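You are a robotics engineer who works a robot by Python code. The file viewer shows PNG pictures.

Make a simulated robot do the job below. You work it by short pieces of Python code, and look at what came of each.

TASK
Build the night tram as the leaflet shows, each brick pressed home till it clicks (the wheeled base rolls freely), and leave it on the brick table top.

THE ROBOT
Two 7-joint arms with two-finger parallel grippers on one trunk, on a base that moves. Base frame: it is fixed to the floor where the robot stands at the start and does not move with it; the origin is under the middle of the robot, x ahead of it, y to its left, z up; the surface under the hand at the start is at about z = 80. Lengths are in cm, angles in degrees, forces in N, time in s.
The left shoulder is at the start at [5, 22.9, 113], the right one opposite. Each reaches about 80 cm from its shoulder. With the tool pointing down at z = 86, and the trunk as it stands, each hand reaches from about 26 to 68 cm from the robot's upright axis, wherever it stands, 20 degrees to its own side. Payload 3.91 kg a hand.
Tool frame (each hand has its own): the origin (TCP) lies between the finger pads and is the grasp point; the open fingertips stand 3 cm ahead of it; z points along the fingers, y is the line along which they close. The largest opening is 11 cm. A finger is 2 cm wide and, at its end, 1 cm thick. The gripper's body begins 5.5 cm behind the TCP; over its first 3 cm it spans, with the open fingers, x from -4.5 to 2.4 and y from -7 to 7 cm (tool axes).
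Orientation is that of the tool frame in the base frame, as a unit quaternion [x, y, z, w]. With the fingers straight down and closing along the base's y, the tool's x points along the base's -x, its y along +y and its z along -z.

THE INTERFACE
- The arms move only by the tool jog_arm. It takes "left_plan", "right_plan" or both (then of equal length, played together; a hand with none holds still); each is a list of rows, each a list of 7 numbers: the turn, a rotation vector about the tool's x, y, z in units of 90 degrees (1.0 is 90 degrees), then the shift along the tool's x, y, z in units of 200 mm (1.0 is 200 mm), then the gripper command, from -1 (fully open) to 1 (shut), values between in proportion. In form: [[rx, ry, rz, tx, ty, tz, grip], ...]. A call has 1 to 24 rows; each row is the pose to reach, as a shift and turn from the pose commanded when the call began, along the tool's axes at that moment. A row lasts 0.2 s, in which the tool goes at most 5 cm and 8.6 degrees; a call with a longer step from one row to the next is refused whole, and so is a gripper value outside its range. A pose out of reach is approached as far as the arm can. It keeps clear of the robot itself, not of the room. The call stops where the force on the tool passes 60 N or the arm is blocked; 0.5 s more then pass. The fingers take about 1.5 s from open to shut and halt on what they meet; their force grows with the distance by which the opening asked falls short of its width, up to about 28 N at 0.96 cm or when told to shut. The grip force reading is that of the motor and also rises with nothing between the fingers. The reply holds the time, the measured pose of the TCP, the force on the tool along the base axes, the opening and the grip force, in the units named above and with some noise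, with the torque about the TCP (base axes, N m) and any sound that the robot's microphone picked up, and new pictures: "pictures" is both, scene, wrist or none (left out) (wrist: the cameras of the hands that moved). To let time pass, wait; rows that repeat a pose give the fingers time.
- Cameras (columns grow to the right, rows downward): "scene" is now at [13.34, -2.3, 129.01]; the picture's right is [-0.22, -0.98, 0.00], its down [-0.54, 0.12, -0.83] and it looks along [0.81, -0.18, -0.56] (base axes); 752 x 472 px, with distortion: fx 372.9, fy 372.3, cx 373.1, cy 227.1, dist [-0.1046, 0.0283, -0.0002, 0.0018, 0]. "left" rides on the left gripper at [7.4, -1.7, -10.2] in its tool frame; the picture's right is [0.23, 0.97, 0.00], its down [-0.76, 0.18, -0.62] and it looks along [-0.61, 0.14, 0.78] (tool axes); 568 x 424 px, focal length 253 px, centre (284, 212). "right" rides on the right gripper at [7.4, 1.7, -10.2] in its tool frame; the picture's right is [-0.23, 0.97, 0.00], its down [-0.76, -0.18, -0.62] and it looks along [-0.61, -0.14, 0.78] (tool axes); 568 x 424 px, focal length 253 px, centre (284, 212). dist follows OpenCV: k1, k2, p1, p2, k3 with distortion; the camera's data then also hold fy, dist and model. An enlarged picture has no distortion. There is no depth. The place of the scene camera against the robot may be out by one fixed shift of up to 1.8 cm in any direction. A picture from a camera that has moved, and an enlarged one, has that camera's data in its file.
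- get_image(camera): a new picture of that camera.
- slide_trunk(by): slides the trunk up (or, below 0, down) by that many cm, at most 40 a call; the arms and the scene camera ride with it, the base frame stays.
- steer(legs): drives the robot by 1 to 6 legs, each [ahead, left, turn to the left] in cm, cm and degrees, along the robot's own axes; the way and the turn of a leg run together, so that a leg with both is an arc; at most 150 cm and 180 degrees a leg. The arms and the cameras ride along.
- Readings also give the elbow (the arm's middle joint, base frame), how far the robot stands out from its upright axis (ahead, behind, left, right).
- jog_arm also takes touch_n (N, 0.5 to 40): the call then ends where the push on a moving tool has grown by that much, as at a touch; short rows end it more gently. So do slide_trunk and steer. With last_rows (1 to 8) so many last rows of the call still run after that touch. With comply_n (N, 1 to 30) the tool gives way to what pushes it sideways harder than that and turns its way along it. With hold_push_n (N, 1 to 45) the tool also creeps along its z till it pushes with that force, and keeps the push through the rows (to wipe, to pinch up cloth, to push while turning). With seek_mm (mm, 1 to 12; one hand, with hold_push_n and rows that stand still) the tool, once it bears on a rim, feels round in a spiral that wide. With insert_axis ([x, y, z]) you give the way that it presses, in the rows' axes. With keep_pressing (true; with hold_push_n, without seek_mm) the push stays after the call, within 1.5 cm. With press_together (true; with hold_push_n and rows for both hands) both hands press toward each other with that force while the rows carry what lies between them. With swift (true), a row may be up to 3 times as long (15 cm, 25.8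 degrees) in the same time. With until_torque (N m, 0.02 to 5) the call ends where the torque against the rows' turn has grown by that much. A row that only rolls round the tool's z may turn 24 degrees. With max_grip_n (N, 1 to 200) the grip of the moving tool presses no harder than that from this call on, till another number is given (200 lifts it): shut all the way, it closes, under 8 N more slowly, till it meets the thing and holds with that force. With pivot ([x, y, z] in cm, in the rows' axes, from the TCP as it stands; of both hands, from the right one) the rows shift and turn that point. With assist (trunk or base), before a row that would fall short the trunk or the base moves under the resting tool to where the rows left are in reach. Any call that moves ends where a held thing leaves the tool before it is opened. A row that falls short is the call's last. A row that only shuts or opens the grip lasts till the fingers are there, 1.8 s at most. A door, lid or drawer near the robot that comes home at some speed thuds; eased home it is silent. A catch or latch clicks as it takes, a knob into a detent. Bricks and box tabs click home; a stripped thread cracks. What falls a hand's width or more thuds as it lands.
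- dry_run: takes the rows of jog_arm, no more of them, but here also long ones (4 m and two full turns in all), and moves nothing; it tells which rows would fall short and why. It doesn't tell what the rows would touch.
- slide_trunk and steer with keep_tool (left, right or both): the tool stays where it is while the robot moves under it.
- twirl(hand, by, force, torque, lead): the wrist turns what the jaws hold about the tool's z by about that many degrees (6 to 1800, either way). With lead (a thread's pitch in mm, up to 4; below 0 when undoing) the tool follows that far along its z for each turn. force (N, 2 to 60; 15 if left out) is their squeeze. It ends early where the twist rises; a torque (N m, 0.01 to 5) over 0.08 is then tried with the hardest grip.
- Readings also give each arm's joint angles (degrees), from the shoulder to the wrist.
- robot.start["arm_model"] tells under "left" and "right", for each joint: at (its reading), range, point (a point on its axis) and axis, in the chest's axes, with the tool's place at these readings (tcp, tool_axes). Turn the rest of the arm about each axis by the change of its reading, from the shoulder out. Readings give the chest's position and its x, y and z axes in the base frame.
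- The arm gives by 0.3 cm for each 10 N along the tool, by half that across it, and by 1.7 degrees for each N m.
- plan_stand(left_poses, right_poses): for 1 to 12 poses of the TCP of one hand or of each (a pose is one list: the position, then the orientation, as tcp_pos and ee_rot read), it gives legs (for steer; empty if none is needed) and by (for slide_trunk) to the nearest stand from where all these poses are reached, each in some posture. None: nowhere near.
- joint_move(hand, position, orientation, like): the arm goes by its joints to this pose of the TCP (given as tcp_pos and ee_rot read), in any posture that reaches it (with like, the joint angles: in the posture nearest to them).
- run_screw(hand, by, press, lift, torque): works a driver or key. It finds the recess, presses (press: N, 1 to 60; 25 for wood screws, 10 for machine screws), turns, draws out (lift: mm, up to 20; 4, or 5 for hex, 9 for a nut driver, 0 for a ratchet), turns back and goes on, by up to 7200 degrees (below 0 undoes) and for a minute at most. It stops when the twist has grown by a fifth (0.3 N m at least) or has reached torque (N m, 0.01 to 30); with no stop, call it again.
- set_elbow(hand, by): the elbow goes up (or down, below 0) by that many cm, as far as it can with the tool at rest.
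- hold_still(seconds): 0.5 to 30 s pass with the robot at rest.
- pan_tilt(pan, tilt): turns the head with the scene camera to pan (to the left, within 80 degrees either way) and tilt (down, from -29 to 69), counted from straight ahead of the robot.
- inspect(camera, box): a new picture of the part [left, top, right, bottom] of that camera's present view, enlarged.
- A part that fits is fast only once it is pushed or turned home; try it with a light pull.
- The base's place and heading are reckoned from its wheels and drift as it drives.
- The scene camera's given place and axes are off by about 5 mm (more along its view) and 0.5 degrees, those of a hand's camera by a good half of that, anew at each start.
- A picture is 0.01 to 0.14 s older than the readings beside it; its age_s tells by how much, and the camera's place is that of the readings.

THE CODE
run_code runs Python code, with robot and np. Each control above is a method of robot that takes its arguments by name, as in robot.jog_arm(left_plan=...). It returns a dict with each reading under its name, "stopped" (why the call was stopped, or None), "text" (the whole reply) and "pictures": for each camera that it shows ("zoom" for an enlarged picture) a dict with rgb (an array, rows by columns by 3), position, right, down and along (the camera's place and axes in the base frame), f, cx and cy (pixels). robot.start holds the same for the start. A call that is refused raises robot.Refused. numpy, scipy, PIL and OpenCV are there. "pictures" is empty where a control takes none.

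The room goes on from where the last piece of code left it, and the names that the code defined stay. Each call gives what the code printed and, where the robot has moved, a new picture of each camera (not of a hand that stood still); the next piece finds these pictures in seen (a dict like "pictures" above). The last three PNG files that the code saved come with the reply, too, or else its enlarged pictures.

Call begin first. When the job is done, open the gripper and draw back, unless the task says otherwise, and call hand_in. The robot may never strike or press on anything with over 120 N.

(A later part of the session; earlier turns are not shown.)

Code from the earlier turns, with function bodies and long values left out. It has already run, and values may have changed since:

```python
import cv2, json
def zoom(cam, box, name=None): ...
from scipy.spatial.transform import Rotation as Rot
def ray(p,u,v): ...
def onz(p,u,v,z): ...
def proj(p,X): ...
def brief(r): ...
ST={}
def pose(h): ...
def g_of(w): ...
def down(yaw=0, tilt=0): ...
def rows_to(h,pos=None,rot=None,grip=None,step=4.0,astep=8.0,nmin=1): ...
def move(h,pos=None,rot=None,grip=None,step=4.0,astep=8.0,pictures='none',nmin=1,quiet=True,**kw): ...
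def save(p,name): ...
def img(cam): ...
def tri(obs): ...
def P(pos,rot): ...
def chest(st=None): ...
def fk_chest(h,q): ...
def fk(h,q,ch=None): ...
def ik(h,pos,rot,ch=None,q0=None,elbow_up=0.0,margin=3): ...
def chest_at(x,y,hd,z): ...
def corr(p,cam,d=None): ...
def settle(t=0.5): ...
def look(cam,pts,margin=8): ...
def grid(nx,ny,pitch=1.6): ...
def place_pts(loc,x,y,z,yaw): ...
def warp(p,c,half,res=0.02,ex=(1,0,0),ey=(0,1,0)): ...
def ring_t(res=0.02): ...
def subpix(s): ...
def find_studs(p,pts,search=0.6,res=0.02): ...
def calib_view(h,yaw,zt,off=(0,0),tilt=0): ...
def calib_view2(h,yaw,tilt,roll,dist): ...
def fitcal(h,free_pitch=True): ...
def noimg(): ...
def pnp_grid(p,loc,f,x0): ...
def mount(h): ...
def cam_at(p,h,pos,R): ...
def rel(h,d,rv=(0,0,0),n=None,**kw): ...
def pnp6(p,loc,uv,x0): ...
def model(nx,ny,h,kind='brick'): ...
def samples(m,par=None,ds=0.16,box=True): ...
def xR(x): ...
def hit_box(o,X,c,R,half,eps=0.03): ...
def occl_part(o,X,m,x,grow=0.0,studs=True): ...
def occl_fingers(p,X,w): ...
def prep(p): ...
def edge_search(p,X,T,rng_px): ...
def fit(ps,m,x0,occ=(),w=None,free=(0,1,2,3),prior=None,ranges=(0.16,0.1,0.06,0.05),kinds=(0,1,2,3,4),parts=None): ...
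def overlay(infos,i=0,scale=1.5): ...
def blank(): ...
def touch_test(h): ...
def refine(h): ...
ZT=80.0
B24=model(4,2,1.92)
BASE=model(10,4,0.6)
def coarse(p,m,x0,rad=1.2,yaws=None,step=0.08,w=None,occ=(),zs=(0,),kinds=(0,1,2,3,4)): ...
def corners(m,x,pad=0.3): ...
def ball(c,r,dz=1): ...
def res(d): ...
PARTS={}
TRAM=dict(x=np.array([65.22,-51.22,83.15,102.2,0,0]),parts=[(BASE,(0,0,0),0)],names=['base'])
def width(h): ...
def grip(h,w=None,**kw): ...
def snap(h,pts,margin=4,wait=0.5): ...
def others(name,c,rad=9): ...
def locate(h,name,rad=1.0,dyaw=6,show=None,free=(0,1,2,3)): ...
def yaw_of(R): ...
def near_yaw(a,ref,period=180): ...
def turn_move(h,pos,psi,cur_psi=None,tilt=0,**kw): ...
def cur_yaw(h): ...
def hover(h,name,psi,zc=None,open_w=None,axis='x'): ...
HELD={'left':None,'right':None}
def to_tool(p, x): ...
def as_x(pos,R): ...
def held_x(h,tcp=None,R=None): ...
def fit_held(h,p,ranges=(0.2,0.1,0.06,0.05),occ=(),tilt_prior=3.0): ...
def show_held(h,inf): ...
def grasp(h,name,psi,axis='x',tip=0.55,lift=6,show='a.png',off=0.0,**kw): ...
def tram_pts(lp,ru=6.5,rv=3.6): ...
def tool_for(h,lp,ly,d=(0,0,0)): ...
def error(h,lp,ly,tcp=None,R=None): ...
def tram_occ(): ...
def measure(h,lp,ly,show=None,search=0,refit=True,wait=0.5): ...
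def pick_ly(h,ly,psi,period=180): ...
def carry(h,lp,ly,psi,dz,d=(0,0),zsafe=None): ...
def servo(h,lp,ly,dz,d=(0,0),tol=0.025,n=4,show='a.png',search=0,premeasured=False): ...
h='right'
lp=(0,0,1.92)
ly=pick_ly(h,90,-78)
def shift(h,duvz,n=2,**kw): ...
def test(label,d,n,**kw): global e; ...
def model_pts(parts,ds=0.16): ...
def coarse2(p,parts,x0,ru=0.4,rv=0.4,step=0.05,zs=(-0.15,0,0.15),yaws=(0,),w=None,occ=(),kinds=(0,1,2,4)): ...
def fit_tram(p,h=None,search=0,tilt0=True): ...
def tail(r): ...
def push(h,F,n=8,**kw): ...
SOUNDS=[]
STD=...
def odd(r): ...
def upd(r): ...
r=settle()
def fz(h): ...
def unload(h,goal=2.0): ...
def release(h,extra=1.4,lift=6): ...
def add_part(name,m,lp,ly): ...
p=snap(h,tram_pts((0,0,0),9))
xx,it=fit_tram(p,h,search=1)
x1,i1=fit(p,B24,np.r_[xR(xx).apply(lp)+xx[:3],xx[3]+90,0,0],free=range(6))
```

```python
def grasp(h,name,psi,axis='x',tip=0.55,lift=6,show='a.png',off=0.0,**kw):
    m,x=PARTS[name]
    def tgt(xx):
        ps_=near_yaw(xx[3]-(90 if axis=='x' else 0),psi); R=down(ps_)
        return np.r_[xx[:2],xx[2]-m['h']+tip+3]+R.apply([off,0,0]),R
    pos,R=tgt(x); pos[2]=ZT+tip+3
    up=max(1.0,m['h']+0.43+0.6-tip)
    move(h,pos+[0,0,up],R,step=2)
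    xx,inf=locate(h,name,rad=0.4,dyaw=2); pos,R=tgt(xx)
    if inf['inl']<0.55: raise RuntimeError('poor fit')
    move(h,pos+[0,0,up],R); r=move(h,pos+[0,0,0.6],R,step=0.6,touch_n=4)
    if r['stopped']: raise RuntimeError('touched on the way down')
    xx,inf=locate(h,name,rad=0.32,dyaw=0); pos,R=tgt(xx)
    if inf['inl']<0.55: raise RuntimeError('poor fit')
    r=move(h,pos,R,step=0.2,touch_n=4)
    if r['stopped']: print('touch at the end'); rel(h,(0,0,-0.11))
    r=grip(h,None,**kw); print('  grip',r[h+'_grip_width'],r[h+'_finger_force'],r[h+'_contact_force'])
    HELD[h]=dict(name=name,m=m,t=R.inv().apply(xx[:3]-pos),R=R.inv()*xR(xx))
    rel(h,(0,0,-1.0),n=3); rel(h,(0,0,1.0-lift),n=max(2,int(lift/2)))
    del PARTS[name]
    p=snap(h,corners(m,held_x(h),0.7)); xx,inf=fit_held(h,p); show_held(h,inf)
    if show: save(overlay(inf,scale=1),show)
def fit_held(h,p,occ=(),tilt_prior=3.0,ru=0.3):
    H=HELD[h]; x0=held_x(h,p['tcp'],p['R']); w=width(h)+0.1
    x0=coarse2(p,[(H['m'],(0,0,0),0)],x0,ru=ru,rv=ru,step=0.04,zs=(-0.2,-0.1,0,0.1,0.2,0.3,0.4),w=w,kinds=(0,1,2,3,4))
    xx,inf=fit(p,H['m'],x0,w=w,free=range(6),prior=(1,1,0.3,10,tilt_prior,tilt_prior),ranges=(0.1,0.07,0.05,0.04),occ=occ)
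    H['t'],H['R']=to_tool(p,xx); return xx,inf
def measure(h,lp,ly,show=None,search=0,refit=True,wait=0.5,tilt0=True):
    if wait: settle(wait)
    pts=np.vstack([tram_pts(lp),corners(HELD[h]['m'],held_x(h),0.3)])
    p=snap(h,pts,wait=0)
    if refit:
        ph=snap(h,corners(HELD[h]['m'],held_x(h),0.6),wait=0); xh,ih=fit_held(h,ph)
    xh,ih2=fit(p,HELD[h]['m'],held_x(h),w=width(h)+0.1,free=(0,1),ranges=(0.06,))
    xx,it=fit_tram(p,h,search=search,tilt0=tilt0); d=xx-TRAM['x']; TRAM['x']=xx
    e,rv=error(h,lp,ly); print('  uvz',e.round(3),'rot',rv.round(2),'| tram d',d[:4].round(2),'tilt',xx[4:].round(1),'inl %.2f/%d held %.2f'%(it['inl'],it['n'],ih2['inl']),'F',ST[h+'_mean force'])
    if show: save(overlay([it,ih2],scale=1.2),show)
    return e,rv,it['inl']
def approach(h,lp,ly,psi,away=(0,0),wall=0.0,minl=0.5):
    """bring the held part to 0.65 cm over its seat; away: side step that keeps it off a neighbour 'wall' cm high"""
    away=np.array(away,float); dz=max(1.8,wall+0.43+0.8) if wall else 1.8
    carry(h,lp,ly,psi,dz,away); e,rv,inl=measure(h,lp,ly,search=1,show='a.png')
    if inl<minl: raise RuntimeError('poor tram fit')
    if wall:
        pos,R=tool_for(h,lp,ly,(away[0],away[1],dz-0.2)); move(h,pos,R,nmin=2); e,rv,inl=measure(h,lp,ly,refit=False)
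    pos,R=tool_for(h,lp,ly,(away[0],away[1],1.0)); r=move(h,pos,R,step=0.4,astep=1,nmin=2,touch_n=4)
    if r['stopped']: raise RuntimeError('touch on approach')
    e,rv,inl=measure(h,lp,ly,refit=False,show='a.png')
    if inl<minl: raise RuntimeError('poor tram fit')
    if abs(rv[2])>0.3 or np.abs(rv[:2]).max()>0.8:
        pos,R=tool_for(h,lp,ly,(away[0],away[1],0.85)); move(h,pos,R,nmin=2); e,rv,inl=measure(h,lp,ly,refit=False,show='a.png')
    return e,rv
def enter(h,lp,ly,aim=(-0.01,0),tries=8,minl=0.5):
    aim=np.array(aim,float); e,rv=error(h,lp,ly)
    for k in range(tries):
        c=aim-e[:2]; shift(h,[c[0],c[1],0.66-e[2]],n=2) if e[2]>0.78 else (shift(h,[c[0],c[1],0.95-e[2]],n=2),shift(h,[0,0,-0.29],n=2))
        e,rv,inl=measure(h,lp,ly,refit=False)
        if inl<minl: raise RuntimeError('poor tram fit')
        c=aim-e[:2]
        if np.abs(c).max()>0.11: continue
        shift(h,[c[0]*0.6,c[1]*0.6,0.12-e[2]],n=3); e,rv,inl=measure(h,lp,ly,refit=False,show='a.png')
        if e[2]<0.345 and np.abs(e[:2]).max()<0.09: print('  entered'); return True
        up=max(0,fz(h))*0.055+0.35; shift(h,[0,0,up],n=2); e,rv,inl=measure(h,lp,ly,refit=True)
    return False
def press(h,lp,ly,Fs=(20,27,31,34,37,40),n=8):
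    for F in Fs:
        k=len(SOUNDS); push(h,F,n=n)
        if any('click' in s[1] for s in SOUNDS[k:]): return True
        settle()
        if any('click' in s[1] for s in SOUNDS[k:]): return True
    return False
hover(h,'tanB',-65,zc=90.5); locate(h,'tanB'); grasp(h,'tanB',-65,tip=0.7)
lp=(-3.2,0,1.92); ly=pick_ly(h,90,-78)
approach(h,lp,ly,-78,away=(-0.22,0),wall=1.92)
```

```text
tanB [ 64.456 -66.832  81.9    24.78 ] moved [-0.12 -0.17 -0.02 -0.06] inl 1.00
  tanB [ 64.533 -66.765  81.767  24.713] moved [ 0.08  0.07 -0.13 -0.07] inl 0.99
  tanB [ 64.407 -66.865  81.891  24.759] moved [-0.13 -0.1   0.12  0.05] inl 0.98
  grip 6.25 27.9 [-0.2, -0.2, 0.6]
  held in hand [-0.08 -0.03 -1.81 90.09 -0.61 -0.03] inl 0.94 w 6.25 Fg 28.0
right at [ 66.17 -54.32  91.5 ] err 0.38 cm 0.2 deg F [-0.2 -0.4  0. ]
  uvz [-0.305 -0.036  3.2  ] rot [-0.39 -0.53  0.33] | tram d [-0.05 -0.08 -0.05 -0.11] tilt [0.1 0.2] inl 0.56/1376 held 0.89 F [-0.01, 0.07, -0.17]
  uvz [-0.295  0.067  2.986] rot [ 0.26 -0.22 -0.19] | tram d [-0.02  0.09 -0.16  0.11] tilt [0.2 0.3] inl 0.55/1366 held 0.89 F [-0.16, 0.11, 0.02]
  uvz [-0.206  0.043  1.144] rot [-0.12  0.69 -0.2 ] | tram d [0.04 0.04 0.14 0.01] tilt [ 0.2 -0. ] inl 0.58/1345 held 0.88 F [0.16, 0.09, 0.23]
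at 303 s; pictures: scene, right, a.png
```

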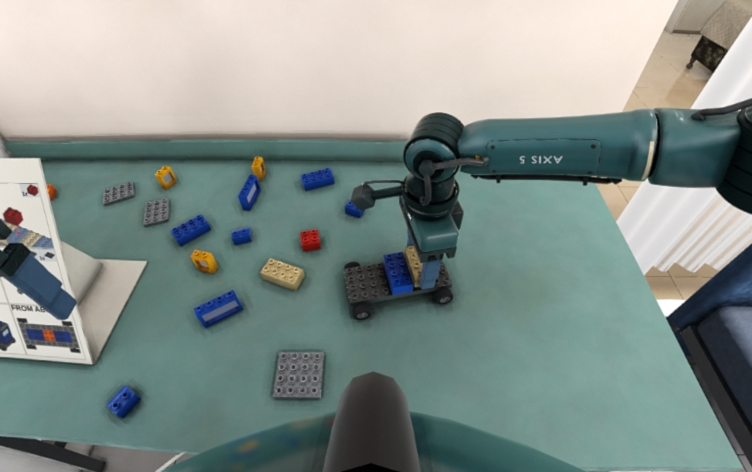

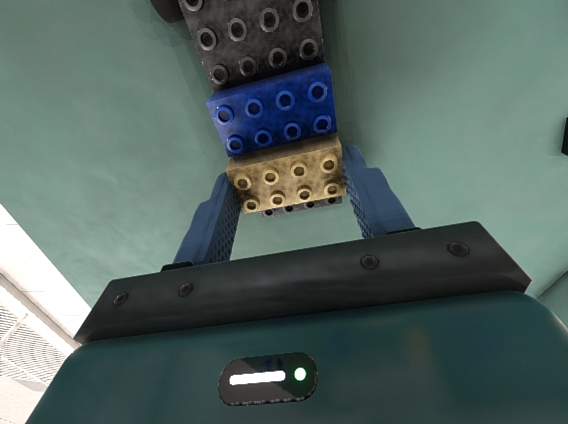

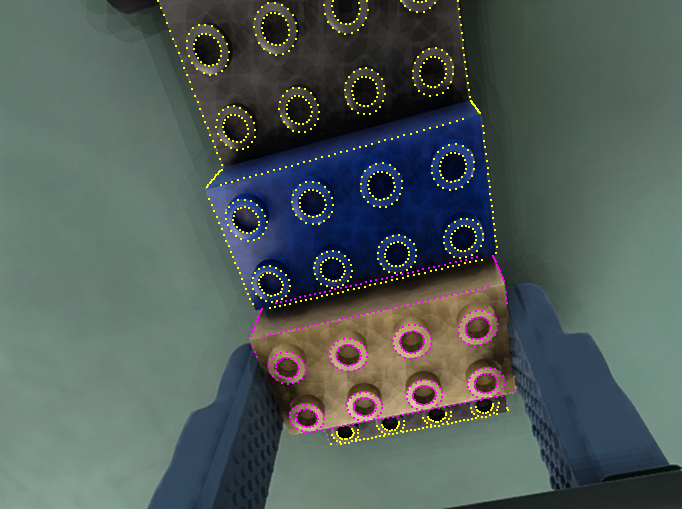

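```python
settle(); p=snap(h,np.vstack([tram_pts(lp),corners(HELD[h]['m'],held_x(h),0.3)]),wait=0)
oc=[(HELD[h]['m'],held_x(h))]; xx,it=fit_tram(p,h); to=tram_occ()
xb,ib=fit(p,BASE,xx,occ=oc+[to[1]],w=6.35,free=range(6),ranges=(0.08,0.06,0.05),kinds=(0,1,2))
x1,i1=fit(p,B24,np.r_[xR(xx).apply([0,0,1.92])+xx[:3],xx[3]+90,0,0],occ=oc,w=6.35,free=range(6),ranges=(0.08,0.06,0.05))
print(xx,it['inl']); print(xb,ib['inl']); print(x1,i1['inl']); print(xR(xb).inv().apply(x1[:3]-xb[:3]))
for inf in(it,ib,i1):
    v=inf['obs'][0][1]; K=inf['K'][v]
    print([(k,int((K==k).sum()),round(float((inf['wt'][K==k]>0.2).mean()),2),round(float((np.abs(inf['r'][K==k])<0.025).mean()),2)) for k in np.unique(K)])
save(p,'a.png')
```

```text
[ 65.243 -51.183  83.108 101.924   0.262  -0.026] 0.5822784810126582
[ 65.25  -51.178  83.146 101.893  -0.037  -0.289] 0.432183908045977
[ 65.251 -51.19   85.01  191.919   0.305  -0.356] 0.9306930693069307
[-0.003  0.001  1.864]
[(np.int64(0), 524, 0.64, 0.98), (np.int64(1), 524, 0.64, 0.93), (np.int64(2), 264, 0.69, 0.83), (np.int64(4), 31, 0.9, 0.81)]
[(np.int64(0), 364, 0.48, 0.97), (np.int64(1), 364, 0.48, 0.95), (np.int64(2), 142, 0.43, 0.97)]
[(np.int64(0), 160, 1.0, 0.98), (np.int64(1), 160, 1.0, 0.93), (np.int64(2), 120, 0.99, 0.84), (np.int64(3), 40, 1.0, 1.0), (np.int64(4), 25, 1.0, 1.0)]
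at 303 s; pictures: scene, a.png
```

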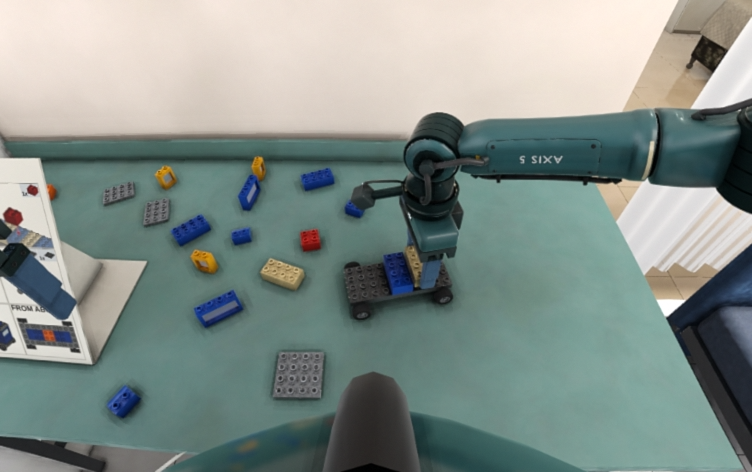

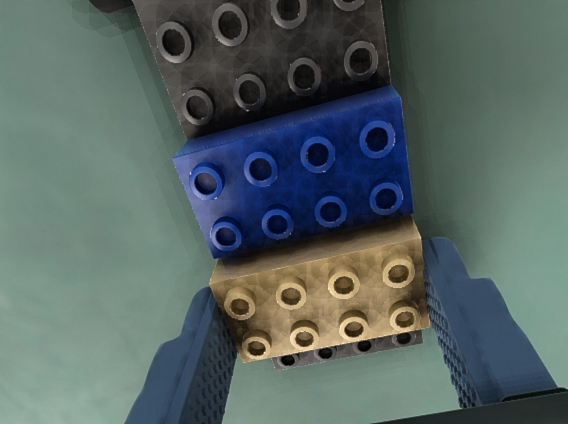

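```python
_fit0=fit
def fit(*a,**k):
    x,inf=_fit0(*a,**k); ins=[]
    for p,v,uv,n,wt,sc in inf['obs']:
        H,W=p['rgb'].shape[:2]; q=proj(p,xR(x).apply(inf['L'][v])+x[:3]); ins.append((q[:,0]>4)&(q[:,0]<W-4)&(q[:,1]>4)&(q[:,1]<H-4))
    ins=np.concatenate(ins); inl=(np.abs(inf['r'])<0.025)&(inf['wt']>0.2)
    inf['n']=int(ins.sum()); inf['inl']=float(inl[ins].mean()) if ins.any() else 0
    return x,inf
e,rv,inl=measure(h,lp,ly,refit=False)
ok=enter(h,lp,ly,aim=(-0.02,0))
if ok: print('click',press(h,lp,ly)); measure(h,lp,ly,show='a.png')
```

```text
uvz [-0.22   0.031  1.162] rot [-0.13  0.7  -0.21] | tram d [ 0.    0.   -0.01  0.01] tilt [ 0.2 -0. ] inl 0.89/884 held 0.85 F [-0.06, 0.28, -0.26]
  uvz [-0.011  0.013  0.599] rot [-0.08  0.65 -0.21] | tram d [-0.11 -0.12 -0.04 -0.01] tilt [0.2 0. ] inl 0.88/937 held 0.86 F [0.11, -0.01, -0.05]
  uvz [-0.039  0.001  0.327] rot [-0.18  0.59  0.03] | tram d [ 0.11  0.03  0.11 -0.23] tilt [ 0.3 -0.1] inl 0.89/919 held 0.88 F [-0.21, 0.18, 4.08]
  entered
  push 20 -> [65.87, -54.36, 87.15] [-3.6, 0.1, 19.2] 
  **  heard: click
  push 27 -> [65.84, -54.36, 86.78] [-4.0, -1.3, 26.8] heard: click
click True
  uvz [-0.023  0.001 -0.007] rot [-0.07  0.15 -0.01] | tram d [-0.11  0.15 -0.09 -0.01] tilt [0.2 0. ] inl 0.88/907 held 0.87 F [-4.84, -1.25, 27.48]
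at 312 s; pictures: scene, right, a.png
```

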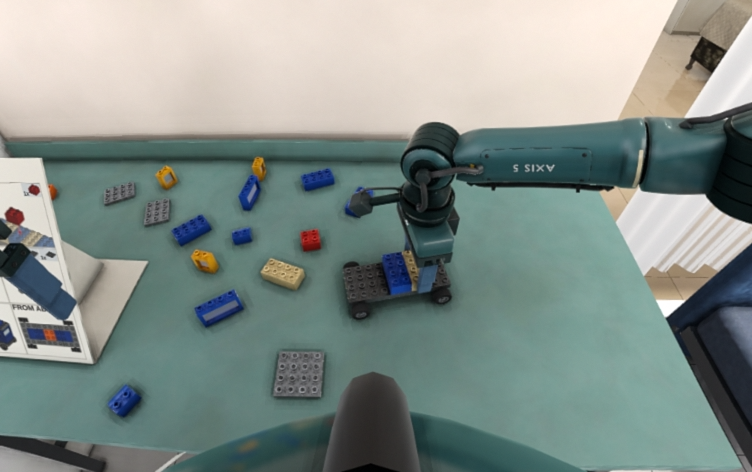

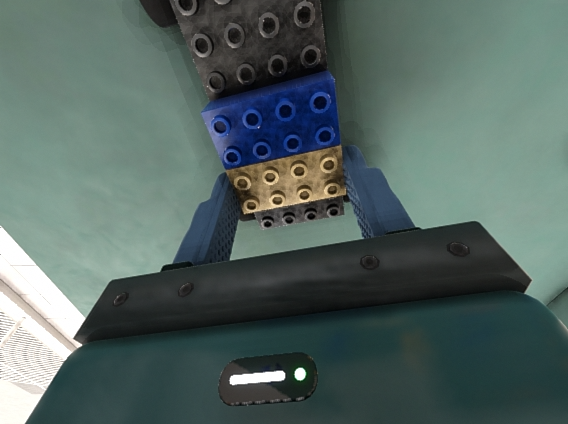

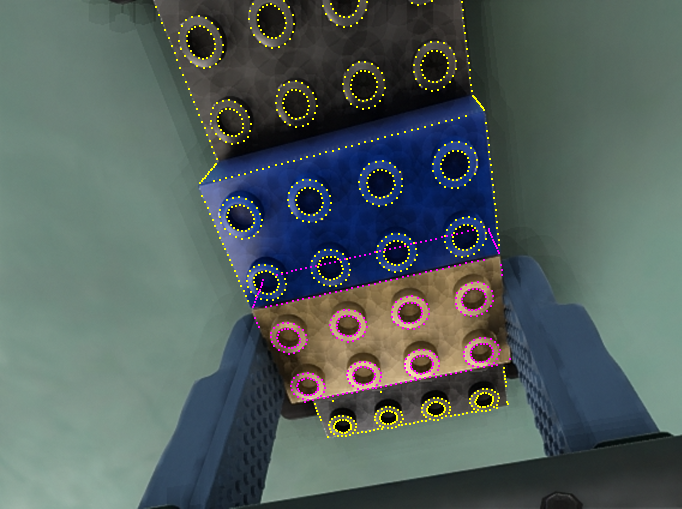

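```python
print('heard' in ST)
def finish(h,lp,ly,lift=6,extra=1.4):
    name,m=HELD[h]['name'],HELD[h]['m']; release(h,extra=extra,lift=lift); add_part(name,m,lp,ly)
    p=snap(h,tram_pts(lp,8)); xx,it=fit_tram(p,h,search=1); TRAM['x']=xx
    x0=as_x(xR(xx).apply(lp)+xx[:3],xR(xx)*Rot.from_euler('z',ly,degrees=True))
    x1,i1=fit(p,m,x0,free=range(6),occ=tram_occ()[:-1],w=width(h),prior=(9,9,9,9,2,2),ranges=(0.1,0.06,0.05))
    print('  tram',xx.round(2),'inl %.2f'%it['inl'],'|',name,'off',(xR(xx).inv().apply(x1[:3]-xx[:3])-lp).round(3),'rot',(xR(x0).inv()*xR(x1)).as_rotvec(degrees=True).round(1),'inl %.2f'%i1['inl'])
    save(overlay([it],scale=1.0),'a.png')
def unload(h,goal=1.5):
    settle()
    for i in range(6):
        F=fz(h)
        if F<goal+1.5: break
        d=max(0.12,(F-goal)*0.045); rel(h,(0,0,-d),n=2); settle()
    print('   unloaded to',fz(h))
finish(h,lp,ly)
hover(h,'tanA',-30,zc=90.5); locate(h,'tanA'); grasp(h,'tanA',-30,tip=0.7)
lp=(3.2,0,1.92); ly=pick_ly(h,90,-78)
approach(h,lp,ly,-78,away=(0.22,0),wall=1.92)
```

```text
True
   unloaded to 2.88
  tram [ 65.17 -51.26  83.11 101.79   0.18  -0.04] inl 0.88 | tanB off [ 0.    -0.     0.007] rot [-0.4 -0.3  0.1] inl 0.99
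  tanA [ 67.13  -32.386  81.846  68.617] moved [-0.02 -0.09 -0.07 -0.03] inl 1.00
  tanA [ 67.217 -32.417  81.876  68.756] moved [ 0.09 -0.03  0.03  0.14] inl 0.99
  tanA [ 67.211 -32.34   81.826  68.559] moved [-0.01  0.08 -0.05 -0.2 ] inl 0.98
  grip 6.27 28.2 [-0.1, 0.6, 0.0]
  held in hand [-0.08 -0.03 -1.81 90.09 -0.33  0.14] inl 0.96 w 6.27 Fg 28.2
  uvz [ 0.247 -0.026  3.078] rot [-0.01  0.13 -0.28] | tram d [ 0.1   0.06  0.03 -0.13] tilt [-0.  -0.1] inl 0.87/893 held 0.90 F [0.26, 0.05, -0.03]
  uvz [0.158 0.02  2.866] rot [ 0.43  0.03 -0.27] | tram d [-0.03 -0.07 -0.04  0.15] tilt [ 0. -0.] inl 0.87/889 held 0.91 F [-0.03, -0.23, -0.48]
  uvz [0.218 0.019 1.066] rot [ 0.09 -0.02  0.14] | tram d [-0.05 -0.01  0.03 -0.  ] tilt [-0.   0.1] inl 0.87/788 held 0.89 F [-0.09, -0.21, -0.01]
at 336 s; pictures: scene, right, a.png
```

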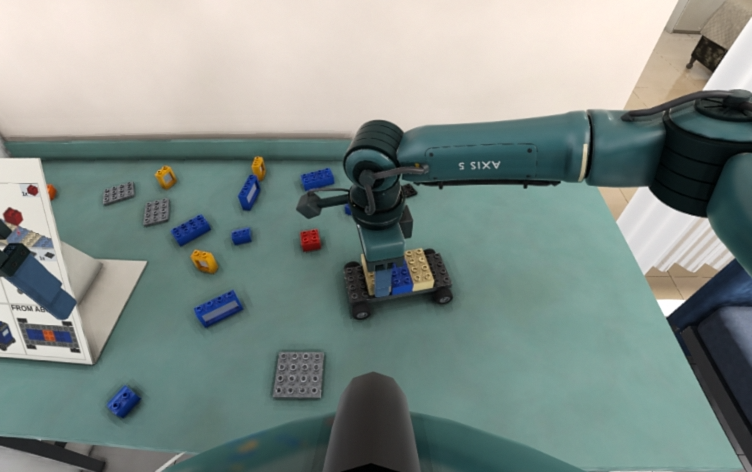

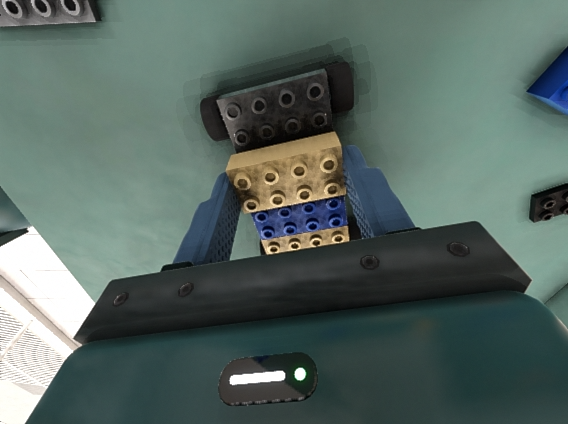

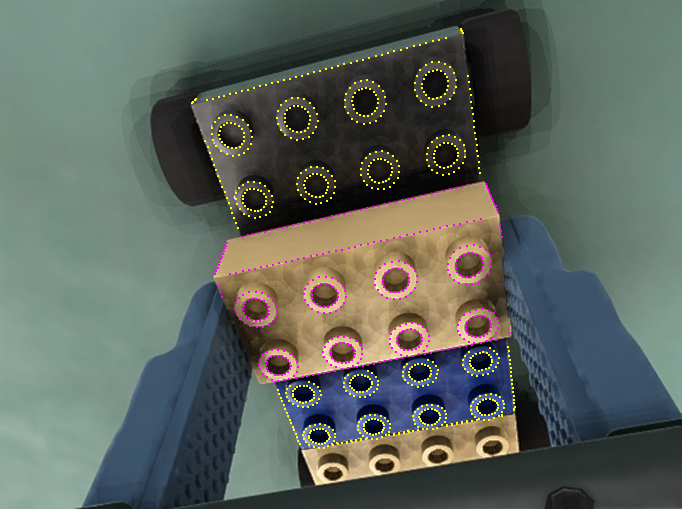

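```python
ok=enter(h,lp,ly,aim=(0.0,0))
if ok:
    c=press(h,lp,ly); print('click',c); e,rv,inl=measure(h,lp,ly,show='a.png')
    if c: finish(h,lp,ly)
```

```text
uvz [-0.01  -0.009  0.661] rot [0.02 0.15 0.19] | tram d [0.09 0.14 0.02 0.03] tilt [-0.  -0.1] inl 0.89/768 held 0.89 F [-0.21, 0.16, 0.54]
  uvz [-0.033  0.006  0.329] rot [ 0.    0.07 -0.01] | tram d [-0.02 -0.   -0.02  0.2 ] tilt [-0. -0.] inl 0.92/692 held 0.89 F [-0.48, -0.6, 4.3]
  entered
  push 20 -> [64.62, -48.04, 87.03] [-2.2, -0.5, 19.1] 
  **  heard: click
  push 27 -> [64.57, -47.99, 86.92] [-2.4, -1.1, 26.8] heard: click
click True
  uvz [-0.04   0.009 -0.013] rot [ 0.04 -0.02 -0.02] | tram d [-0.08  0.17  0.08 -0.1 ] tilt [ 0.  -0.2] inl 0.92/642 held 0.93 F [-2.64, -0.56, 27.66]
   unloaded to 1.76
  tram [ 65.26 -51.14  83.14 101.88  -0.01  -0.3 ] inl 0.85 | tanA off [-0.008  0.001 -0.003] rot [ 0.4 -0.1  0.1] inl 1.00
at 349 s; pictures: scene, right, a.png
```

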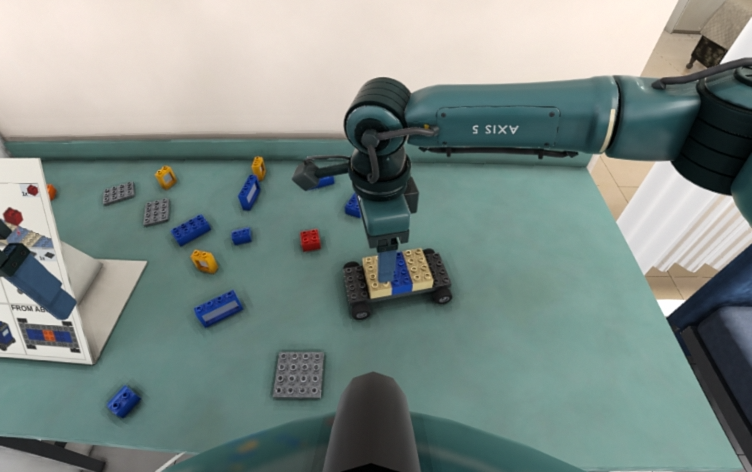

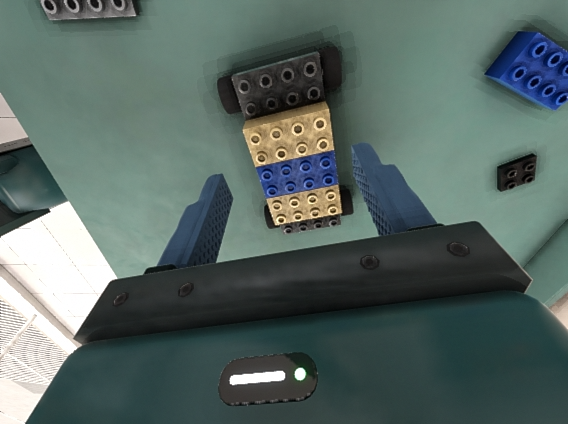

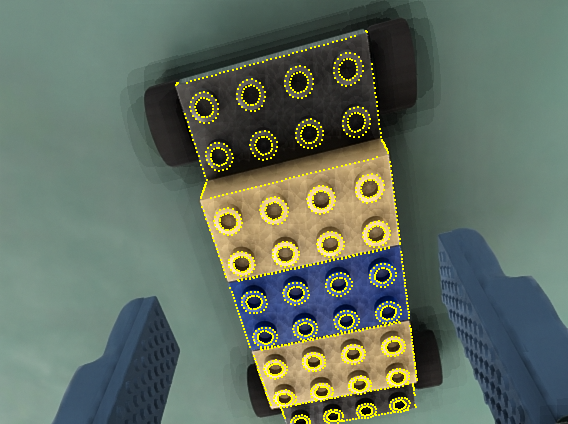

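```python
print({n:x.round(1) for n,(m,x) in PARTS.items()})
ps_=[P([84.3,-44.5,83.7],down(-113)),P([91.1,-35.6,83.7],down(21)),P([93.5,-22.8,85],down(0)),P([88.2,-54,83.1],down(-64)),P([65,-51,87],down(-78)),P([65,-51,98],down(-78)),P([77,-13,83.7],down(41))]
print(robot.plan_stand(right_poses=ps_)['text'])
print(robot.plan_stand(right_poses=[P([104,-22.8,85],down(0))])['text'])
move(h,[60,-60,100],down(-90)); turn_move(h,[48,-82,98],-235,tilt=20); settle(); save(img(h),'a.png'); pA=corr(img(h),h)
```

```text
{'blueB': array([ 84.3, -44.6,  81.9, 156.7]), 'blueC': array([ 91.1, -35.6,  81.9, 111.5]), 'blueD': array([ 77. , -13.1,  81.9, 131.7]), 'red': array([ 74.5, -36.1,  81.9,  13.3]), 'yw1': array([ 68.9, -18.7,  83.8,  76. ]), 'yw2': array([ 93.6, -22.8,  83.8,  -0.2]), 'yw3': array([ 91.1,  -3. ,  83.8, 156.9]), 'bw1': array([ 59.9, -23.7,  83.8, 122.7]), 'bw2': array([ 86.1, -22.6,  83.8, 172.8]), 'slA': array([ 46. , -13.2,  81.9,  60.3]), 'slB': array([ 76. , -23.1,  81.9,  17.1]), 'p44': array([ 50.7, -37.1,  80.6,   0.8]), 'pl2': array([82.4, -3.7, 80.6, 19. ]), 'pl3': array([ 88.2,   7.5,  80.6, 116.2]), 'black': array([ 88.2, -54.1,  80.6,  26.4])}
legs: [[0.0, 7.5, 0.0], [0.0, 0.0, 90.0]]
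by: -10.0
legs: None
by: None
right at [ 48.08 -81.68  98.04] err 0.33 cm 0.2 deg F [ 0.   0.  -0.2]
at 356 s; pictures: scene, right, a.png
```

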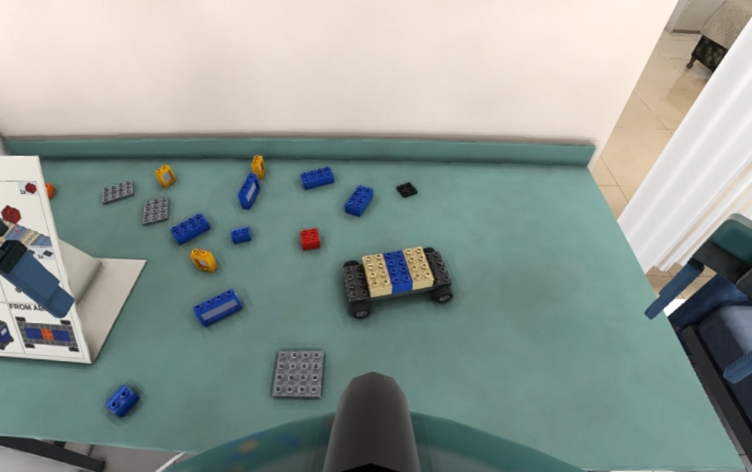

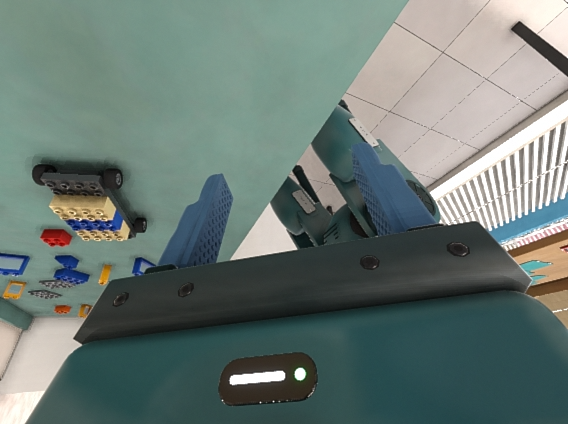

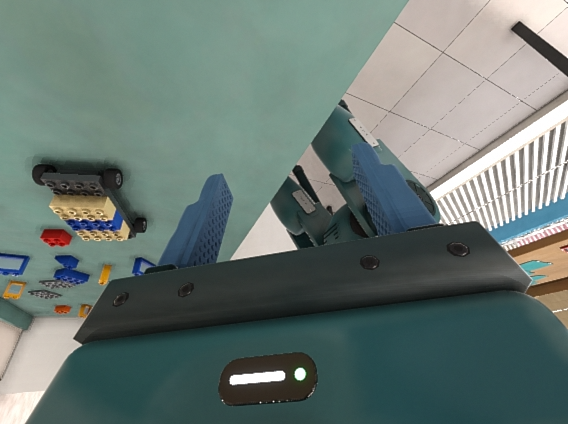

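```python
move(h,[36,-88,102],down(-262,0)); r=move(h,[36,-86,102],down(-262,45),quiet=False); settle(); pB=corr(img(h),h); save(cv2.resize(pB['rgb'][::-1,::-1],None,fx=1.5,fy=1.5),'a.png'); print(pB['position'],ST['right_joint angles'])
```

```text
**  right hand out of reach, approached as far as the arm can: row 5 (row 5: joint 4 at its end (1 is at the shoulder); short by 2.8 cm and 7.0 degrees)
right at [ 38.63 -86.91 101.14] err 2.97 cm 6.5 deg F [ 0.3  0.  -1.2]
right at [ 35.76 -85.93 101.92] err 0.26 cm 0.5 deg F [1.2 0.7 0.5]
[ 36.064 -98.97  103.953] [100.0, 127.6, -98.6, 125.7, -50.2, 98.9, 85.3]
at 359 s; pictures: scene, right, a.png
```

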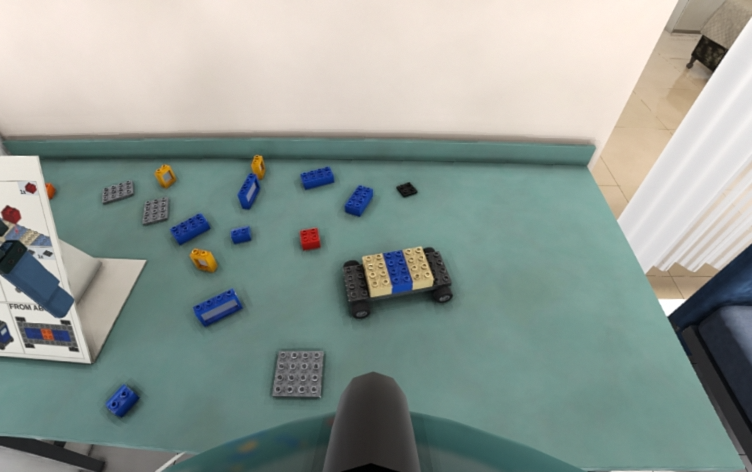

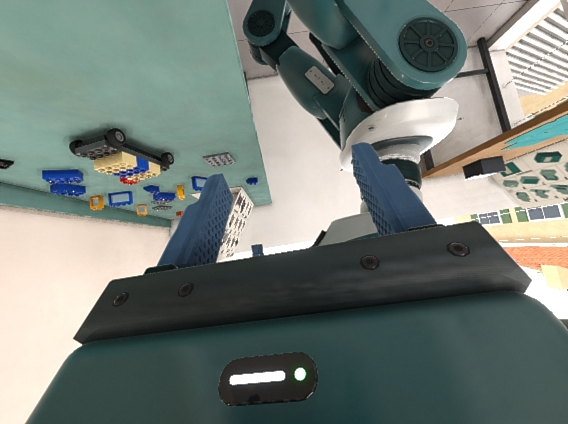

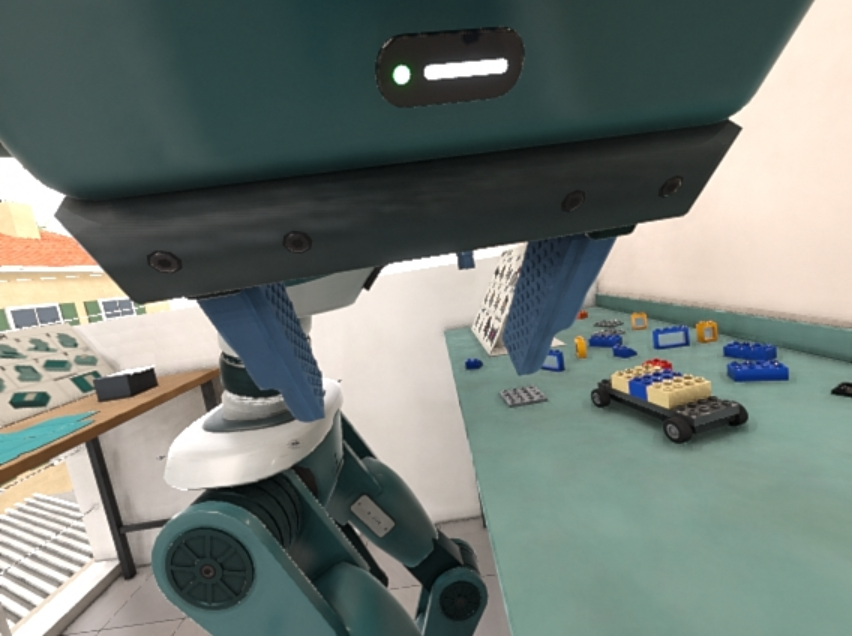

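```python
move(h,[44,-82,104],down(-230,15)); turn_move(h,[52,-76,104],-60); print(ST['right_joint angles'])
def go(x,y,hd,turn_first=True,**kw):
    def step(tx,ty,th):
        x0,y0,h0=ST['robot x, y, heading']; d=Rot.from_euler('z',-h0,degrees=True).apply([tx-x0,ty-y0,0])
        return upd(robot.steer(legs=[[float(d[0]),float(d[1]),float(th-h0)]],**kw))
    x0,y0,h0=ST['robot x, y, heading']
    seq=[(x0,y0,hd),(x,y,hd)] if turn_first else [(x,y,h0),(None,None,hd)]
    for tx,ty,th in seq:
        x0,y0,h0=ST['robot x, y, heading']
        if tx is None or (turn_first and (tx,ty,th)==seq[0]): tx,ty=x0,y0
        else: th=h0
        if abs(tx-x0)+abs(ty-y0)+abs(th-h0)<0.5: continue
        r=step(tx,ty,th); print('  at',r['robot x, y, heading'],r['stopped'])
        if r['stopped']: break
go(21,-23,40)
r=upd(robot.pan_tilt(pan=-45,tilt=45)); print(ST['chest position'],ST['left_tcp_pos'],ST['right_tcp_pos'])
```

```text
[91.7, 74.9, -79.7, 132.5, -81.6, 98.5, -61.6]
  at [19.99, -47.82, 42.3] None
  at [20.72, -23.12, 41.8] None
[20.75, -23.14, 117.46] [18.31, 20.97, 105.73] [63.62, -22.69, 103.9]
at 372 s; pictures: scene, right, left
```

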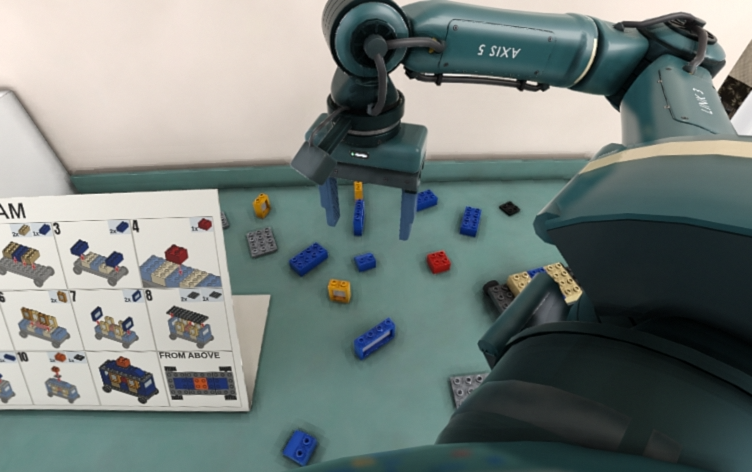

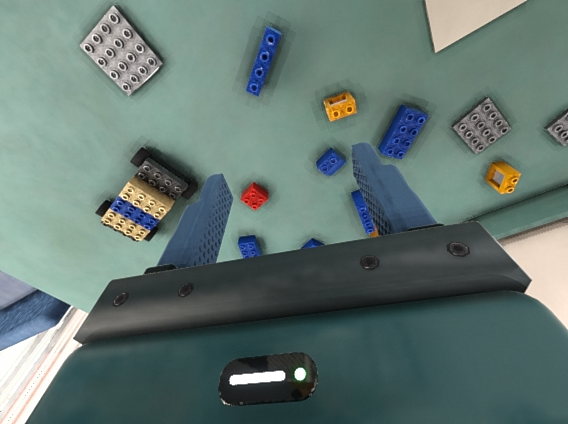

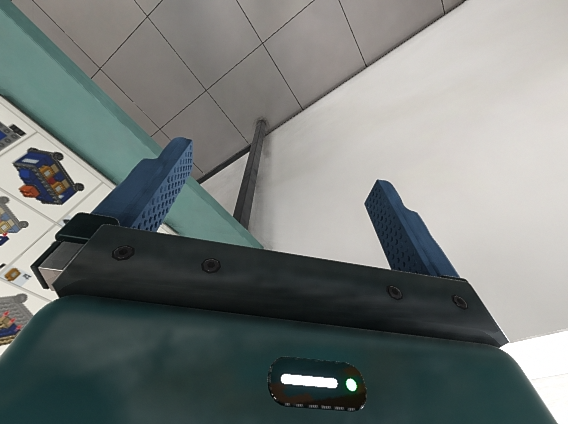

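```python
def register(h,names,rad=2.0):
    A=[];B=[]
    for n in names:
        old=PARTS[n][1].copy(); xx,inf=locate(h,n,rad=rad,dyaw=4)
        if inf['inl']>0.7: A.append(old); B.append(xx[:4])
        else: PARTS[n][1]=old
    A=np.array(A);B=np.array(B); dth=np.mean(B[:,3]-A[:,3]); R=Rot.from_euler('z',dth,degrees=True)
    t=(B[:,:3]-R.apply(A[:,:3])).mean(0); t[2]=0; print('  drift',dth,'at parts',(B-A)[:,:2].mean(0))
    for n in PARTS:
        if n not in names: x=PARTS[n][1]; x[:3]=R.apply(x[:3])+t; x[3]+=dth
    TRAM['x'][:3]=R.apply(TRAM['x'][:3])+t; TRAM['x'][3]+=dth
register(h,['p44','red','yw1','bw1'])
p=snap(h,tram_pts((0,0,0),9)); xx,it=fit_tram(p,h,search=1); print(xx-TRAM['x'],it['inl']); TRAM['x']=xx
move(h,[82,-30,98],down(0)); settle(); pw=corr(img(h),h)
move(h,[84,-38,93],down(-20)); settle(); pw2=corr(img(h),h); save(pw,'a.png')
```

```text
p44 [ 50.352 -36.739  80.615   1.943] moved [-0.31  0.36  0.01  1.16] inl 0.82
  red [ 74.41  -35.421  81.558  14.628] moved [-0.08  0.72 -0.36  1.34] inl 0.94
  yw1 [ 68.326 -17.888  83.608  77.306] moved [-0.55  0.8  -0.23  1.26] inl 0.94
  bw1 [ 59.397 -23.177  83.684 123.792] moved [-0.51  0.57 -0.16  1.08] inl 0.83
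  drift 1.209380681952771 at parts [-0.361  0.611]
[-0.097  0.217  0.142  0.076  0.051  0.157] 0.6977653631284916
at 378 s; pictures: scene, right, a.png
```

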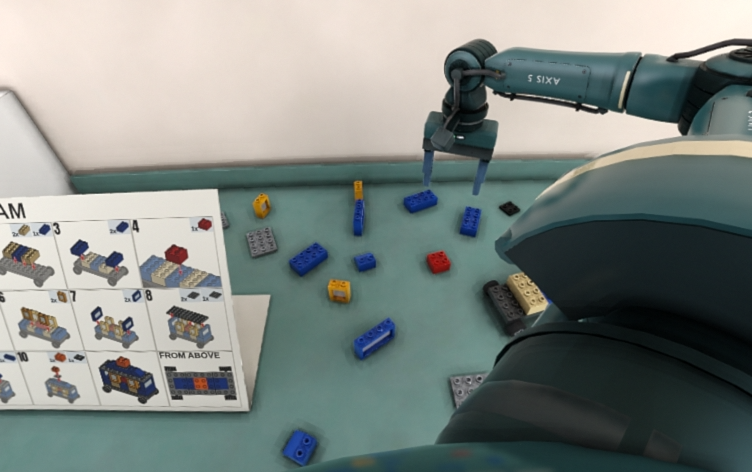

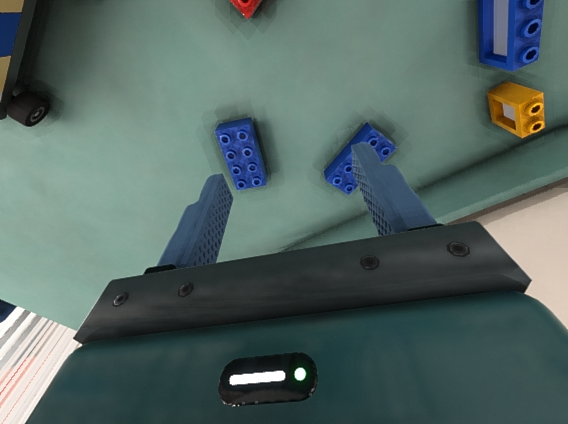

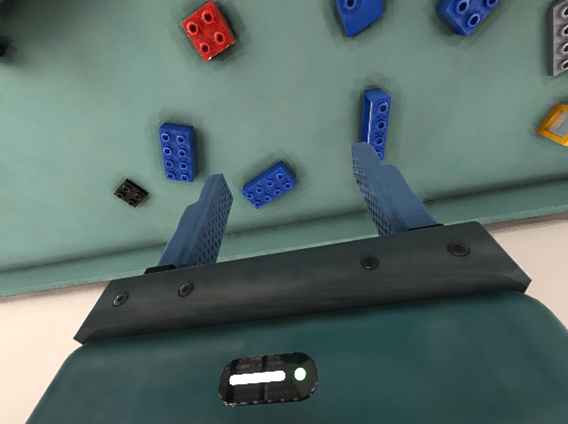

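```python
for u,v in[(20,270),(280,221),(500,188)]: print('lip foot',onz(pw,u,v,80))
for u,v in[(20,294),(500,221)]: print('lip back',[onz(pw,u,v,z_) for z_ in(82,83,84)])
print('lip back 2',[onz(pw2,520,193,z_) for z_ in(82,83,84)])
locate(h,'blueB',rad=1.5); locate(h,'yw2',rad=1.5); locate(h,'bw2',rad=1.5)
hover(h,'blueB',-113,zc=91); locate(h,'blueB'); print(ST['right_joint angles']); grasp(h,'blueB',-113,tip=0.7)
lp=(-6.4,0,1.92); ly=pick_ly(h,90,-77)
approach(h,lp,ly,-77,away=(-0.22,0),wall=1.92); print(ST['right_joint angles'],ST['right_elbow'])
```

```text
lip foot [ 98.22  -81.272  80.   ]
lip foot [ 97.726 -34.372  80.   ]
lip foot [98.844 -4.434 80.   ]
lip back [array([102.052, -83.272,  82.   ]), array([101.004, -81.191,  83.   ]), array([ 99.956, -79.109,  84.   ])]
lip back [array([102.996,  -4.572,  82.   ]), array([101.912,  -5.471,  83.   ]), array([100.828,  -6.37 ,  84.   ])]
lip back 2 [array([103.331, -21.341,  82.   ]), array([102.133, -21.912,  83.   ]), array([100.935, -22.483,  84.   ])]
  blueB [ 84.273 -43.41   81.691 157.871] moved [-0.    0.09 -0.23 -0.05] inl 0.95
  yw2 [ 93.282 -21.311  83.561   0.934] moved [ 0.22  0.29 -0.28 -0.1 ] inl 0.89
  bw2 [ 85.781 -21.193  83.49  173.837] moved [ 0.14  0.33 -0.35 -0.18] inl 0.84
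right at [ 84.66 -43.2   91.09] err 0.45 cm 0.5 deg F [0.1 0.  0.3]
  blueB [ 84.222 -43.209  81.834 157.866] moved [-0.05  0.2   0.14 -0.01] inl 0.99
[67.9, 94.3, -83.3, 91.5, -88.6, 75.0, -28.9]
  blueB [ 84.184 -43.428  81.82  157.947] moved [-0.04 -0.22 -0.01  0.08] inl 0.98
  blueB [ 84.245 -43.365  81.883 157.821] moved [ 0.06  0.06  0.06 -0.13] inl 0.96
  grip 6.26 27.8 [0.3, -0.4, -0.1]
  held in hand [ -0.01  -0.03  -1.87 -90.     0.39   0.24] inl 0.89 w 6.26 Fg 27.9
  uvz [-0.259 -0.032  3.281] rot [-0.19 -0.14  0.1 ] | tram d [-0.    0.06 -0.06  0.01] tilt [-0.   0.4] inl 0.86/954 held 0.95 F [0.24, 0.01, 0.52]
  uvz [-0.259 -0.01   3.013] rot [-0.16 -0.19  0.07] | tram d [ 0.06  0.03 -0.17  0.03] tilt [-0.1  0.4] inl 0.87/940 held 0.95 F [0.13, -0.21, -0.49]
  uvz [-0.134 -0.09   0.996] rot [-0.09 -0.07  0.09] | tram d [ 0.03 -0.04  0.02  0.08] tilt [-0.1  0.3] inl 0.90/824 held 0.88 F [-0.25, -0.16, 0.22]
[66.6, 128.5, -103.6, 117.3, -91.0, 55.1, -74.1] [44.63, -66.95, 124.27]
at 399 s; pictures: scene, right, a.png
```

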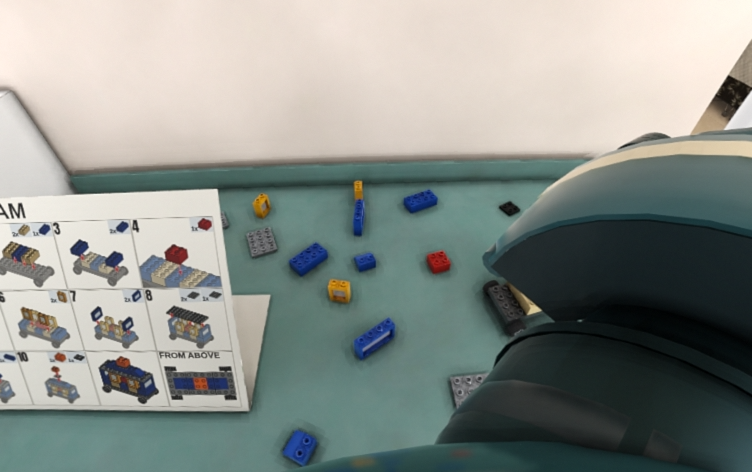

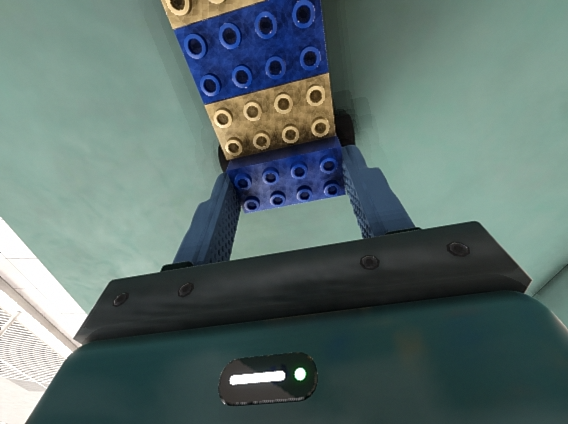

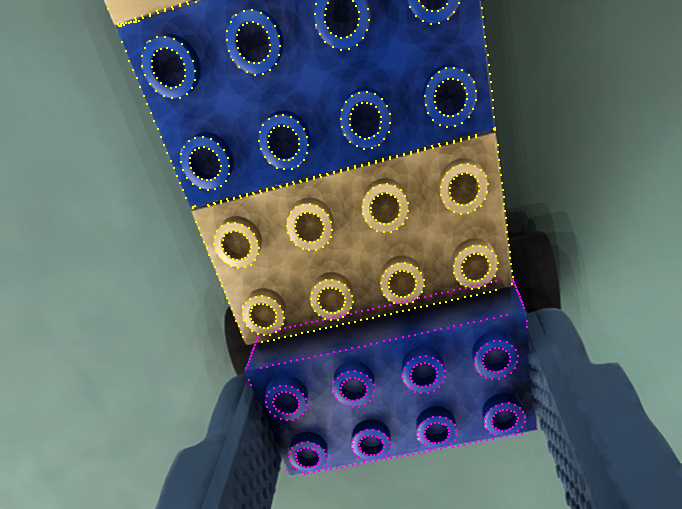

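```python
ok=enter(h,lp,ly,aim=(-0.02,0))
if ok:
    c=press(h,lp,ly,Fs=(14,)); e,rv,inl=measure(h,lp,ly,show='a.png')
    if not c and np.abs(TRAM['x'][4:]).max()<1: c=press(h,lp,ly,Fs=(20,27,31,34)); e,rv,inl=measure(h,lp,ly,show='a.png')
    print('click',c)
    if c: finish(h,lp,ly)
```

```text
uvz [-0.02  -0.014  0.681] rot [-0.06 -0.05  0.07] | tram d [-0.04 -0.14  0.08 -0.07] tilt [-0.2  0.3] inl 0.92/801 held 0.91 F [-0.05, 0.06, -0.28]
  uvz [-0.09   0.086  0.354] rot [-0.06  0.16  0.06] | tram d [0.01 0.26 0.05 0.  ] tilt [-0.2  0.1] inl 0.95/768 held 0.89 F [-0.34, -0.1, 8.11]
  uvz [-0.054  0.09   0.947] rot [-0.04 -0.66  0.05] | tram d [-0.01 -0.12 -0.02 -0.  ] tilt [-0.2  0.2] inl 0.91/821 held 0.89 F [0.03, -0.06, 0.01]
  uvz [0.029 0.042 0.679] rot [-0.06 -0.85  0.05] | tram d [-0.06  0.06 -0.07 -0.  ] tilt [-0.2  0.4] inl 0.92/771 held 0.89 F [0.42, -0.42, -0.19]
  uvz [-0.006 -0.071  0.367] rot [ 0.28 -0.64  0.07] | tram d [ 0.    0.07 -0.03  0.08] tilt [-0.1  0.1] inl 0.95/762 held 0.90 F [0.09, 0.26, 7.57]
  uvz [-0.015 -0.066  0.891] rot [ 0.22 -0.52 -0.43] | tram d [ 0.02 -0.04  0.09  0.1 ] tilt [-0.4  0.1] inl 0.92/786 held 0.90 F [-0.02, -0.05, -0.46]
  uvz [0.007 0.035 0.624] rot [ 0.23 -0.65 -0.43] | tram d [ 0.   -0.06 -0.01  0.  ] tilt [-0.4  0.2] inl 0.93/792 held 0.89 F [-0.06, -0.28, -0.3]
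  uvz [-0.087  0.026  0.37 ] rot [ 0.09 -0.63 -0.39] | tram d [-0.11  0.15 -0.03 -0.04] tilt [-0.2  0.1] inl 0.94/793 held 0.88 F [-0.65, -0.17, 5.4]
  uvz [-0.183  0.018  0.789] rot [ 0.14 -0.5  -0.41] | tram d [0.16 0.03 0.08 0.03] tilt [-0.3  0.1] inl 0.92/812 held 0.88 F [0.02, -0.14, -0.32]
  uvz [-0.013  0.072  0.628] rot [ 0.17 -0.54 -0.39] | tram d [-0.09 -0.14 -0.12 -0.01] tilt [-0.3  0.1] inl 0.92/799 held 0.88 F [-0.15, 0.34, 0.24]
  uvz [-0.002  0.011  0.295] rot [ 0.17 -0.55  0.06] | tram d [ 0.09  0.19  0.11 -0.62] tilt [-0.3  0.1] inl 0.93/752 held 0.89 F [-0.24, -0.18, 2.51]
  entered
  push 14 -> [66.79, -56.22, 87.11] [-0.1, -0.6, 12.7] 
  uvz [-0.002  0.01   0.252] rot [ 0.16 -0.54  0.03] | tram d [ 0.02  0.01 -0.13  0.03] tilt [-0.3  0.2] inl 0.93/778 held 0.89 F [-0.75, -0.09, 13.05]
  push 20 -> [66.79, -56.22, 87.08] [-2.5, -0.6, 20.1] 
  **  heard: click
  push 27 -> [66.79, -56.24, 86.85] [-2.0, 0.0, 26.0] heard: click
  uvz [ 0.021  0.005 -0.022] rot [ 0.03 -0.57  0.05] | tram d [ 0.   -0.03  0.05  0.02] tilt [-0.4  0.2] inl 0.93/783 held 0.81 F [-0.86, -0.14, 25.08]
click True
   unloaded to -0.82
  tram [ 65.36 -50.07  83.04 102.76   0.1   -0.25] inl 0.83 | blueB off [0.004 0.003 0.004] rot [-0.4 -0.3 -0.1] inl 0.96
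at 426 s; pictures: scene, right, a.png
```

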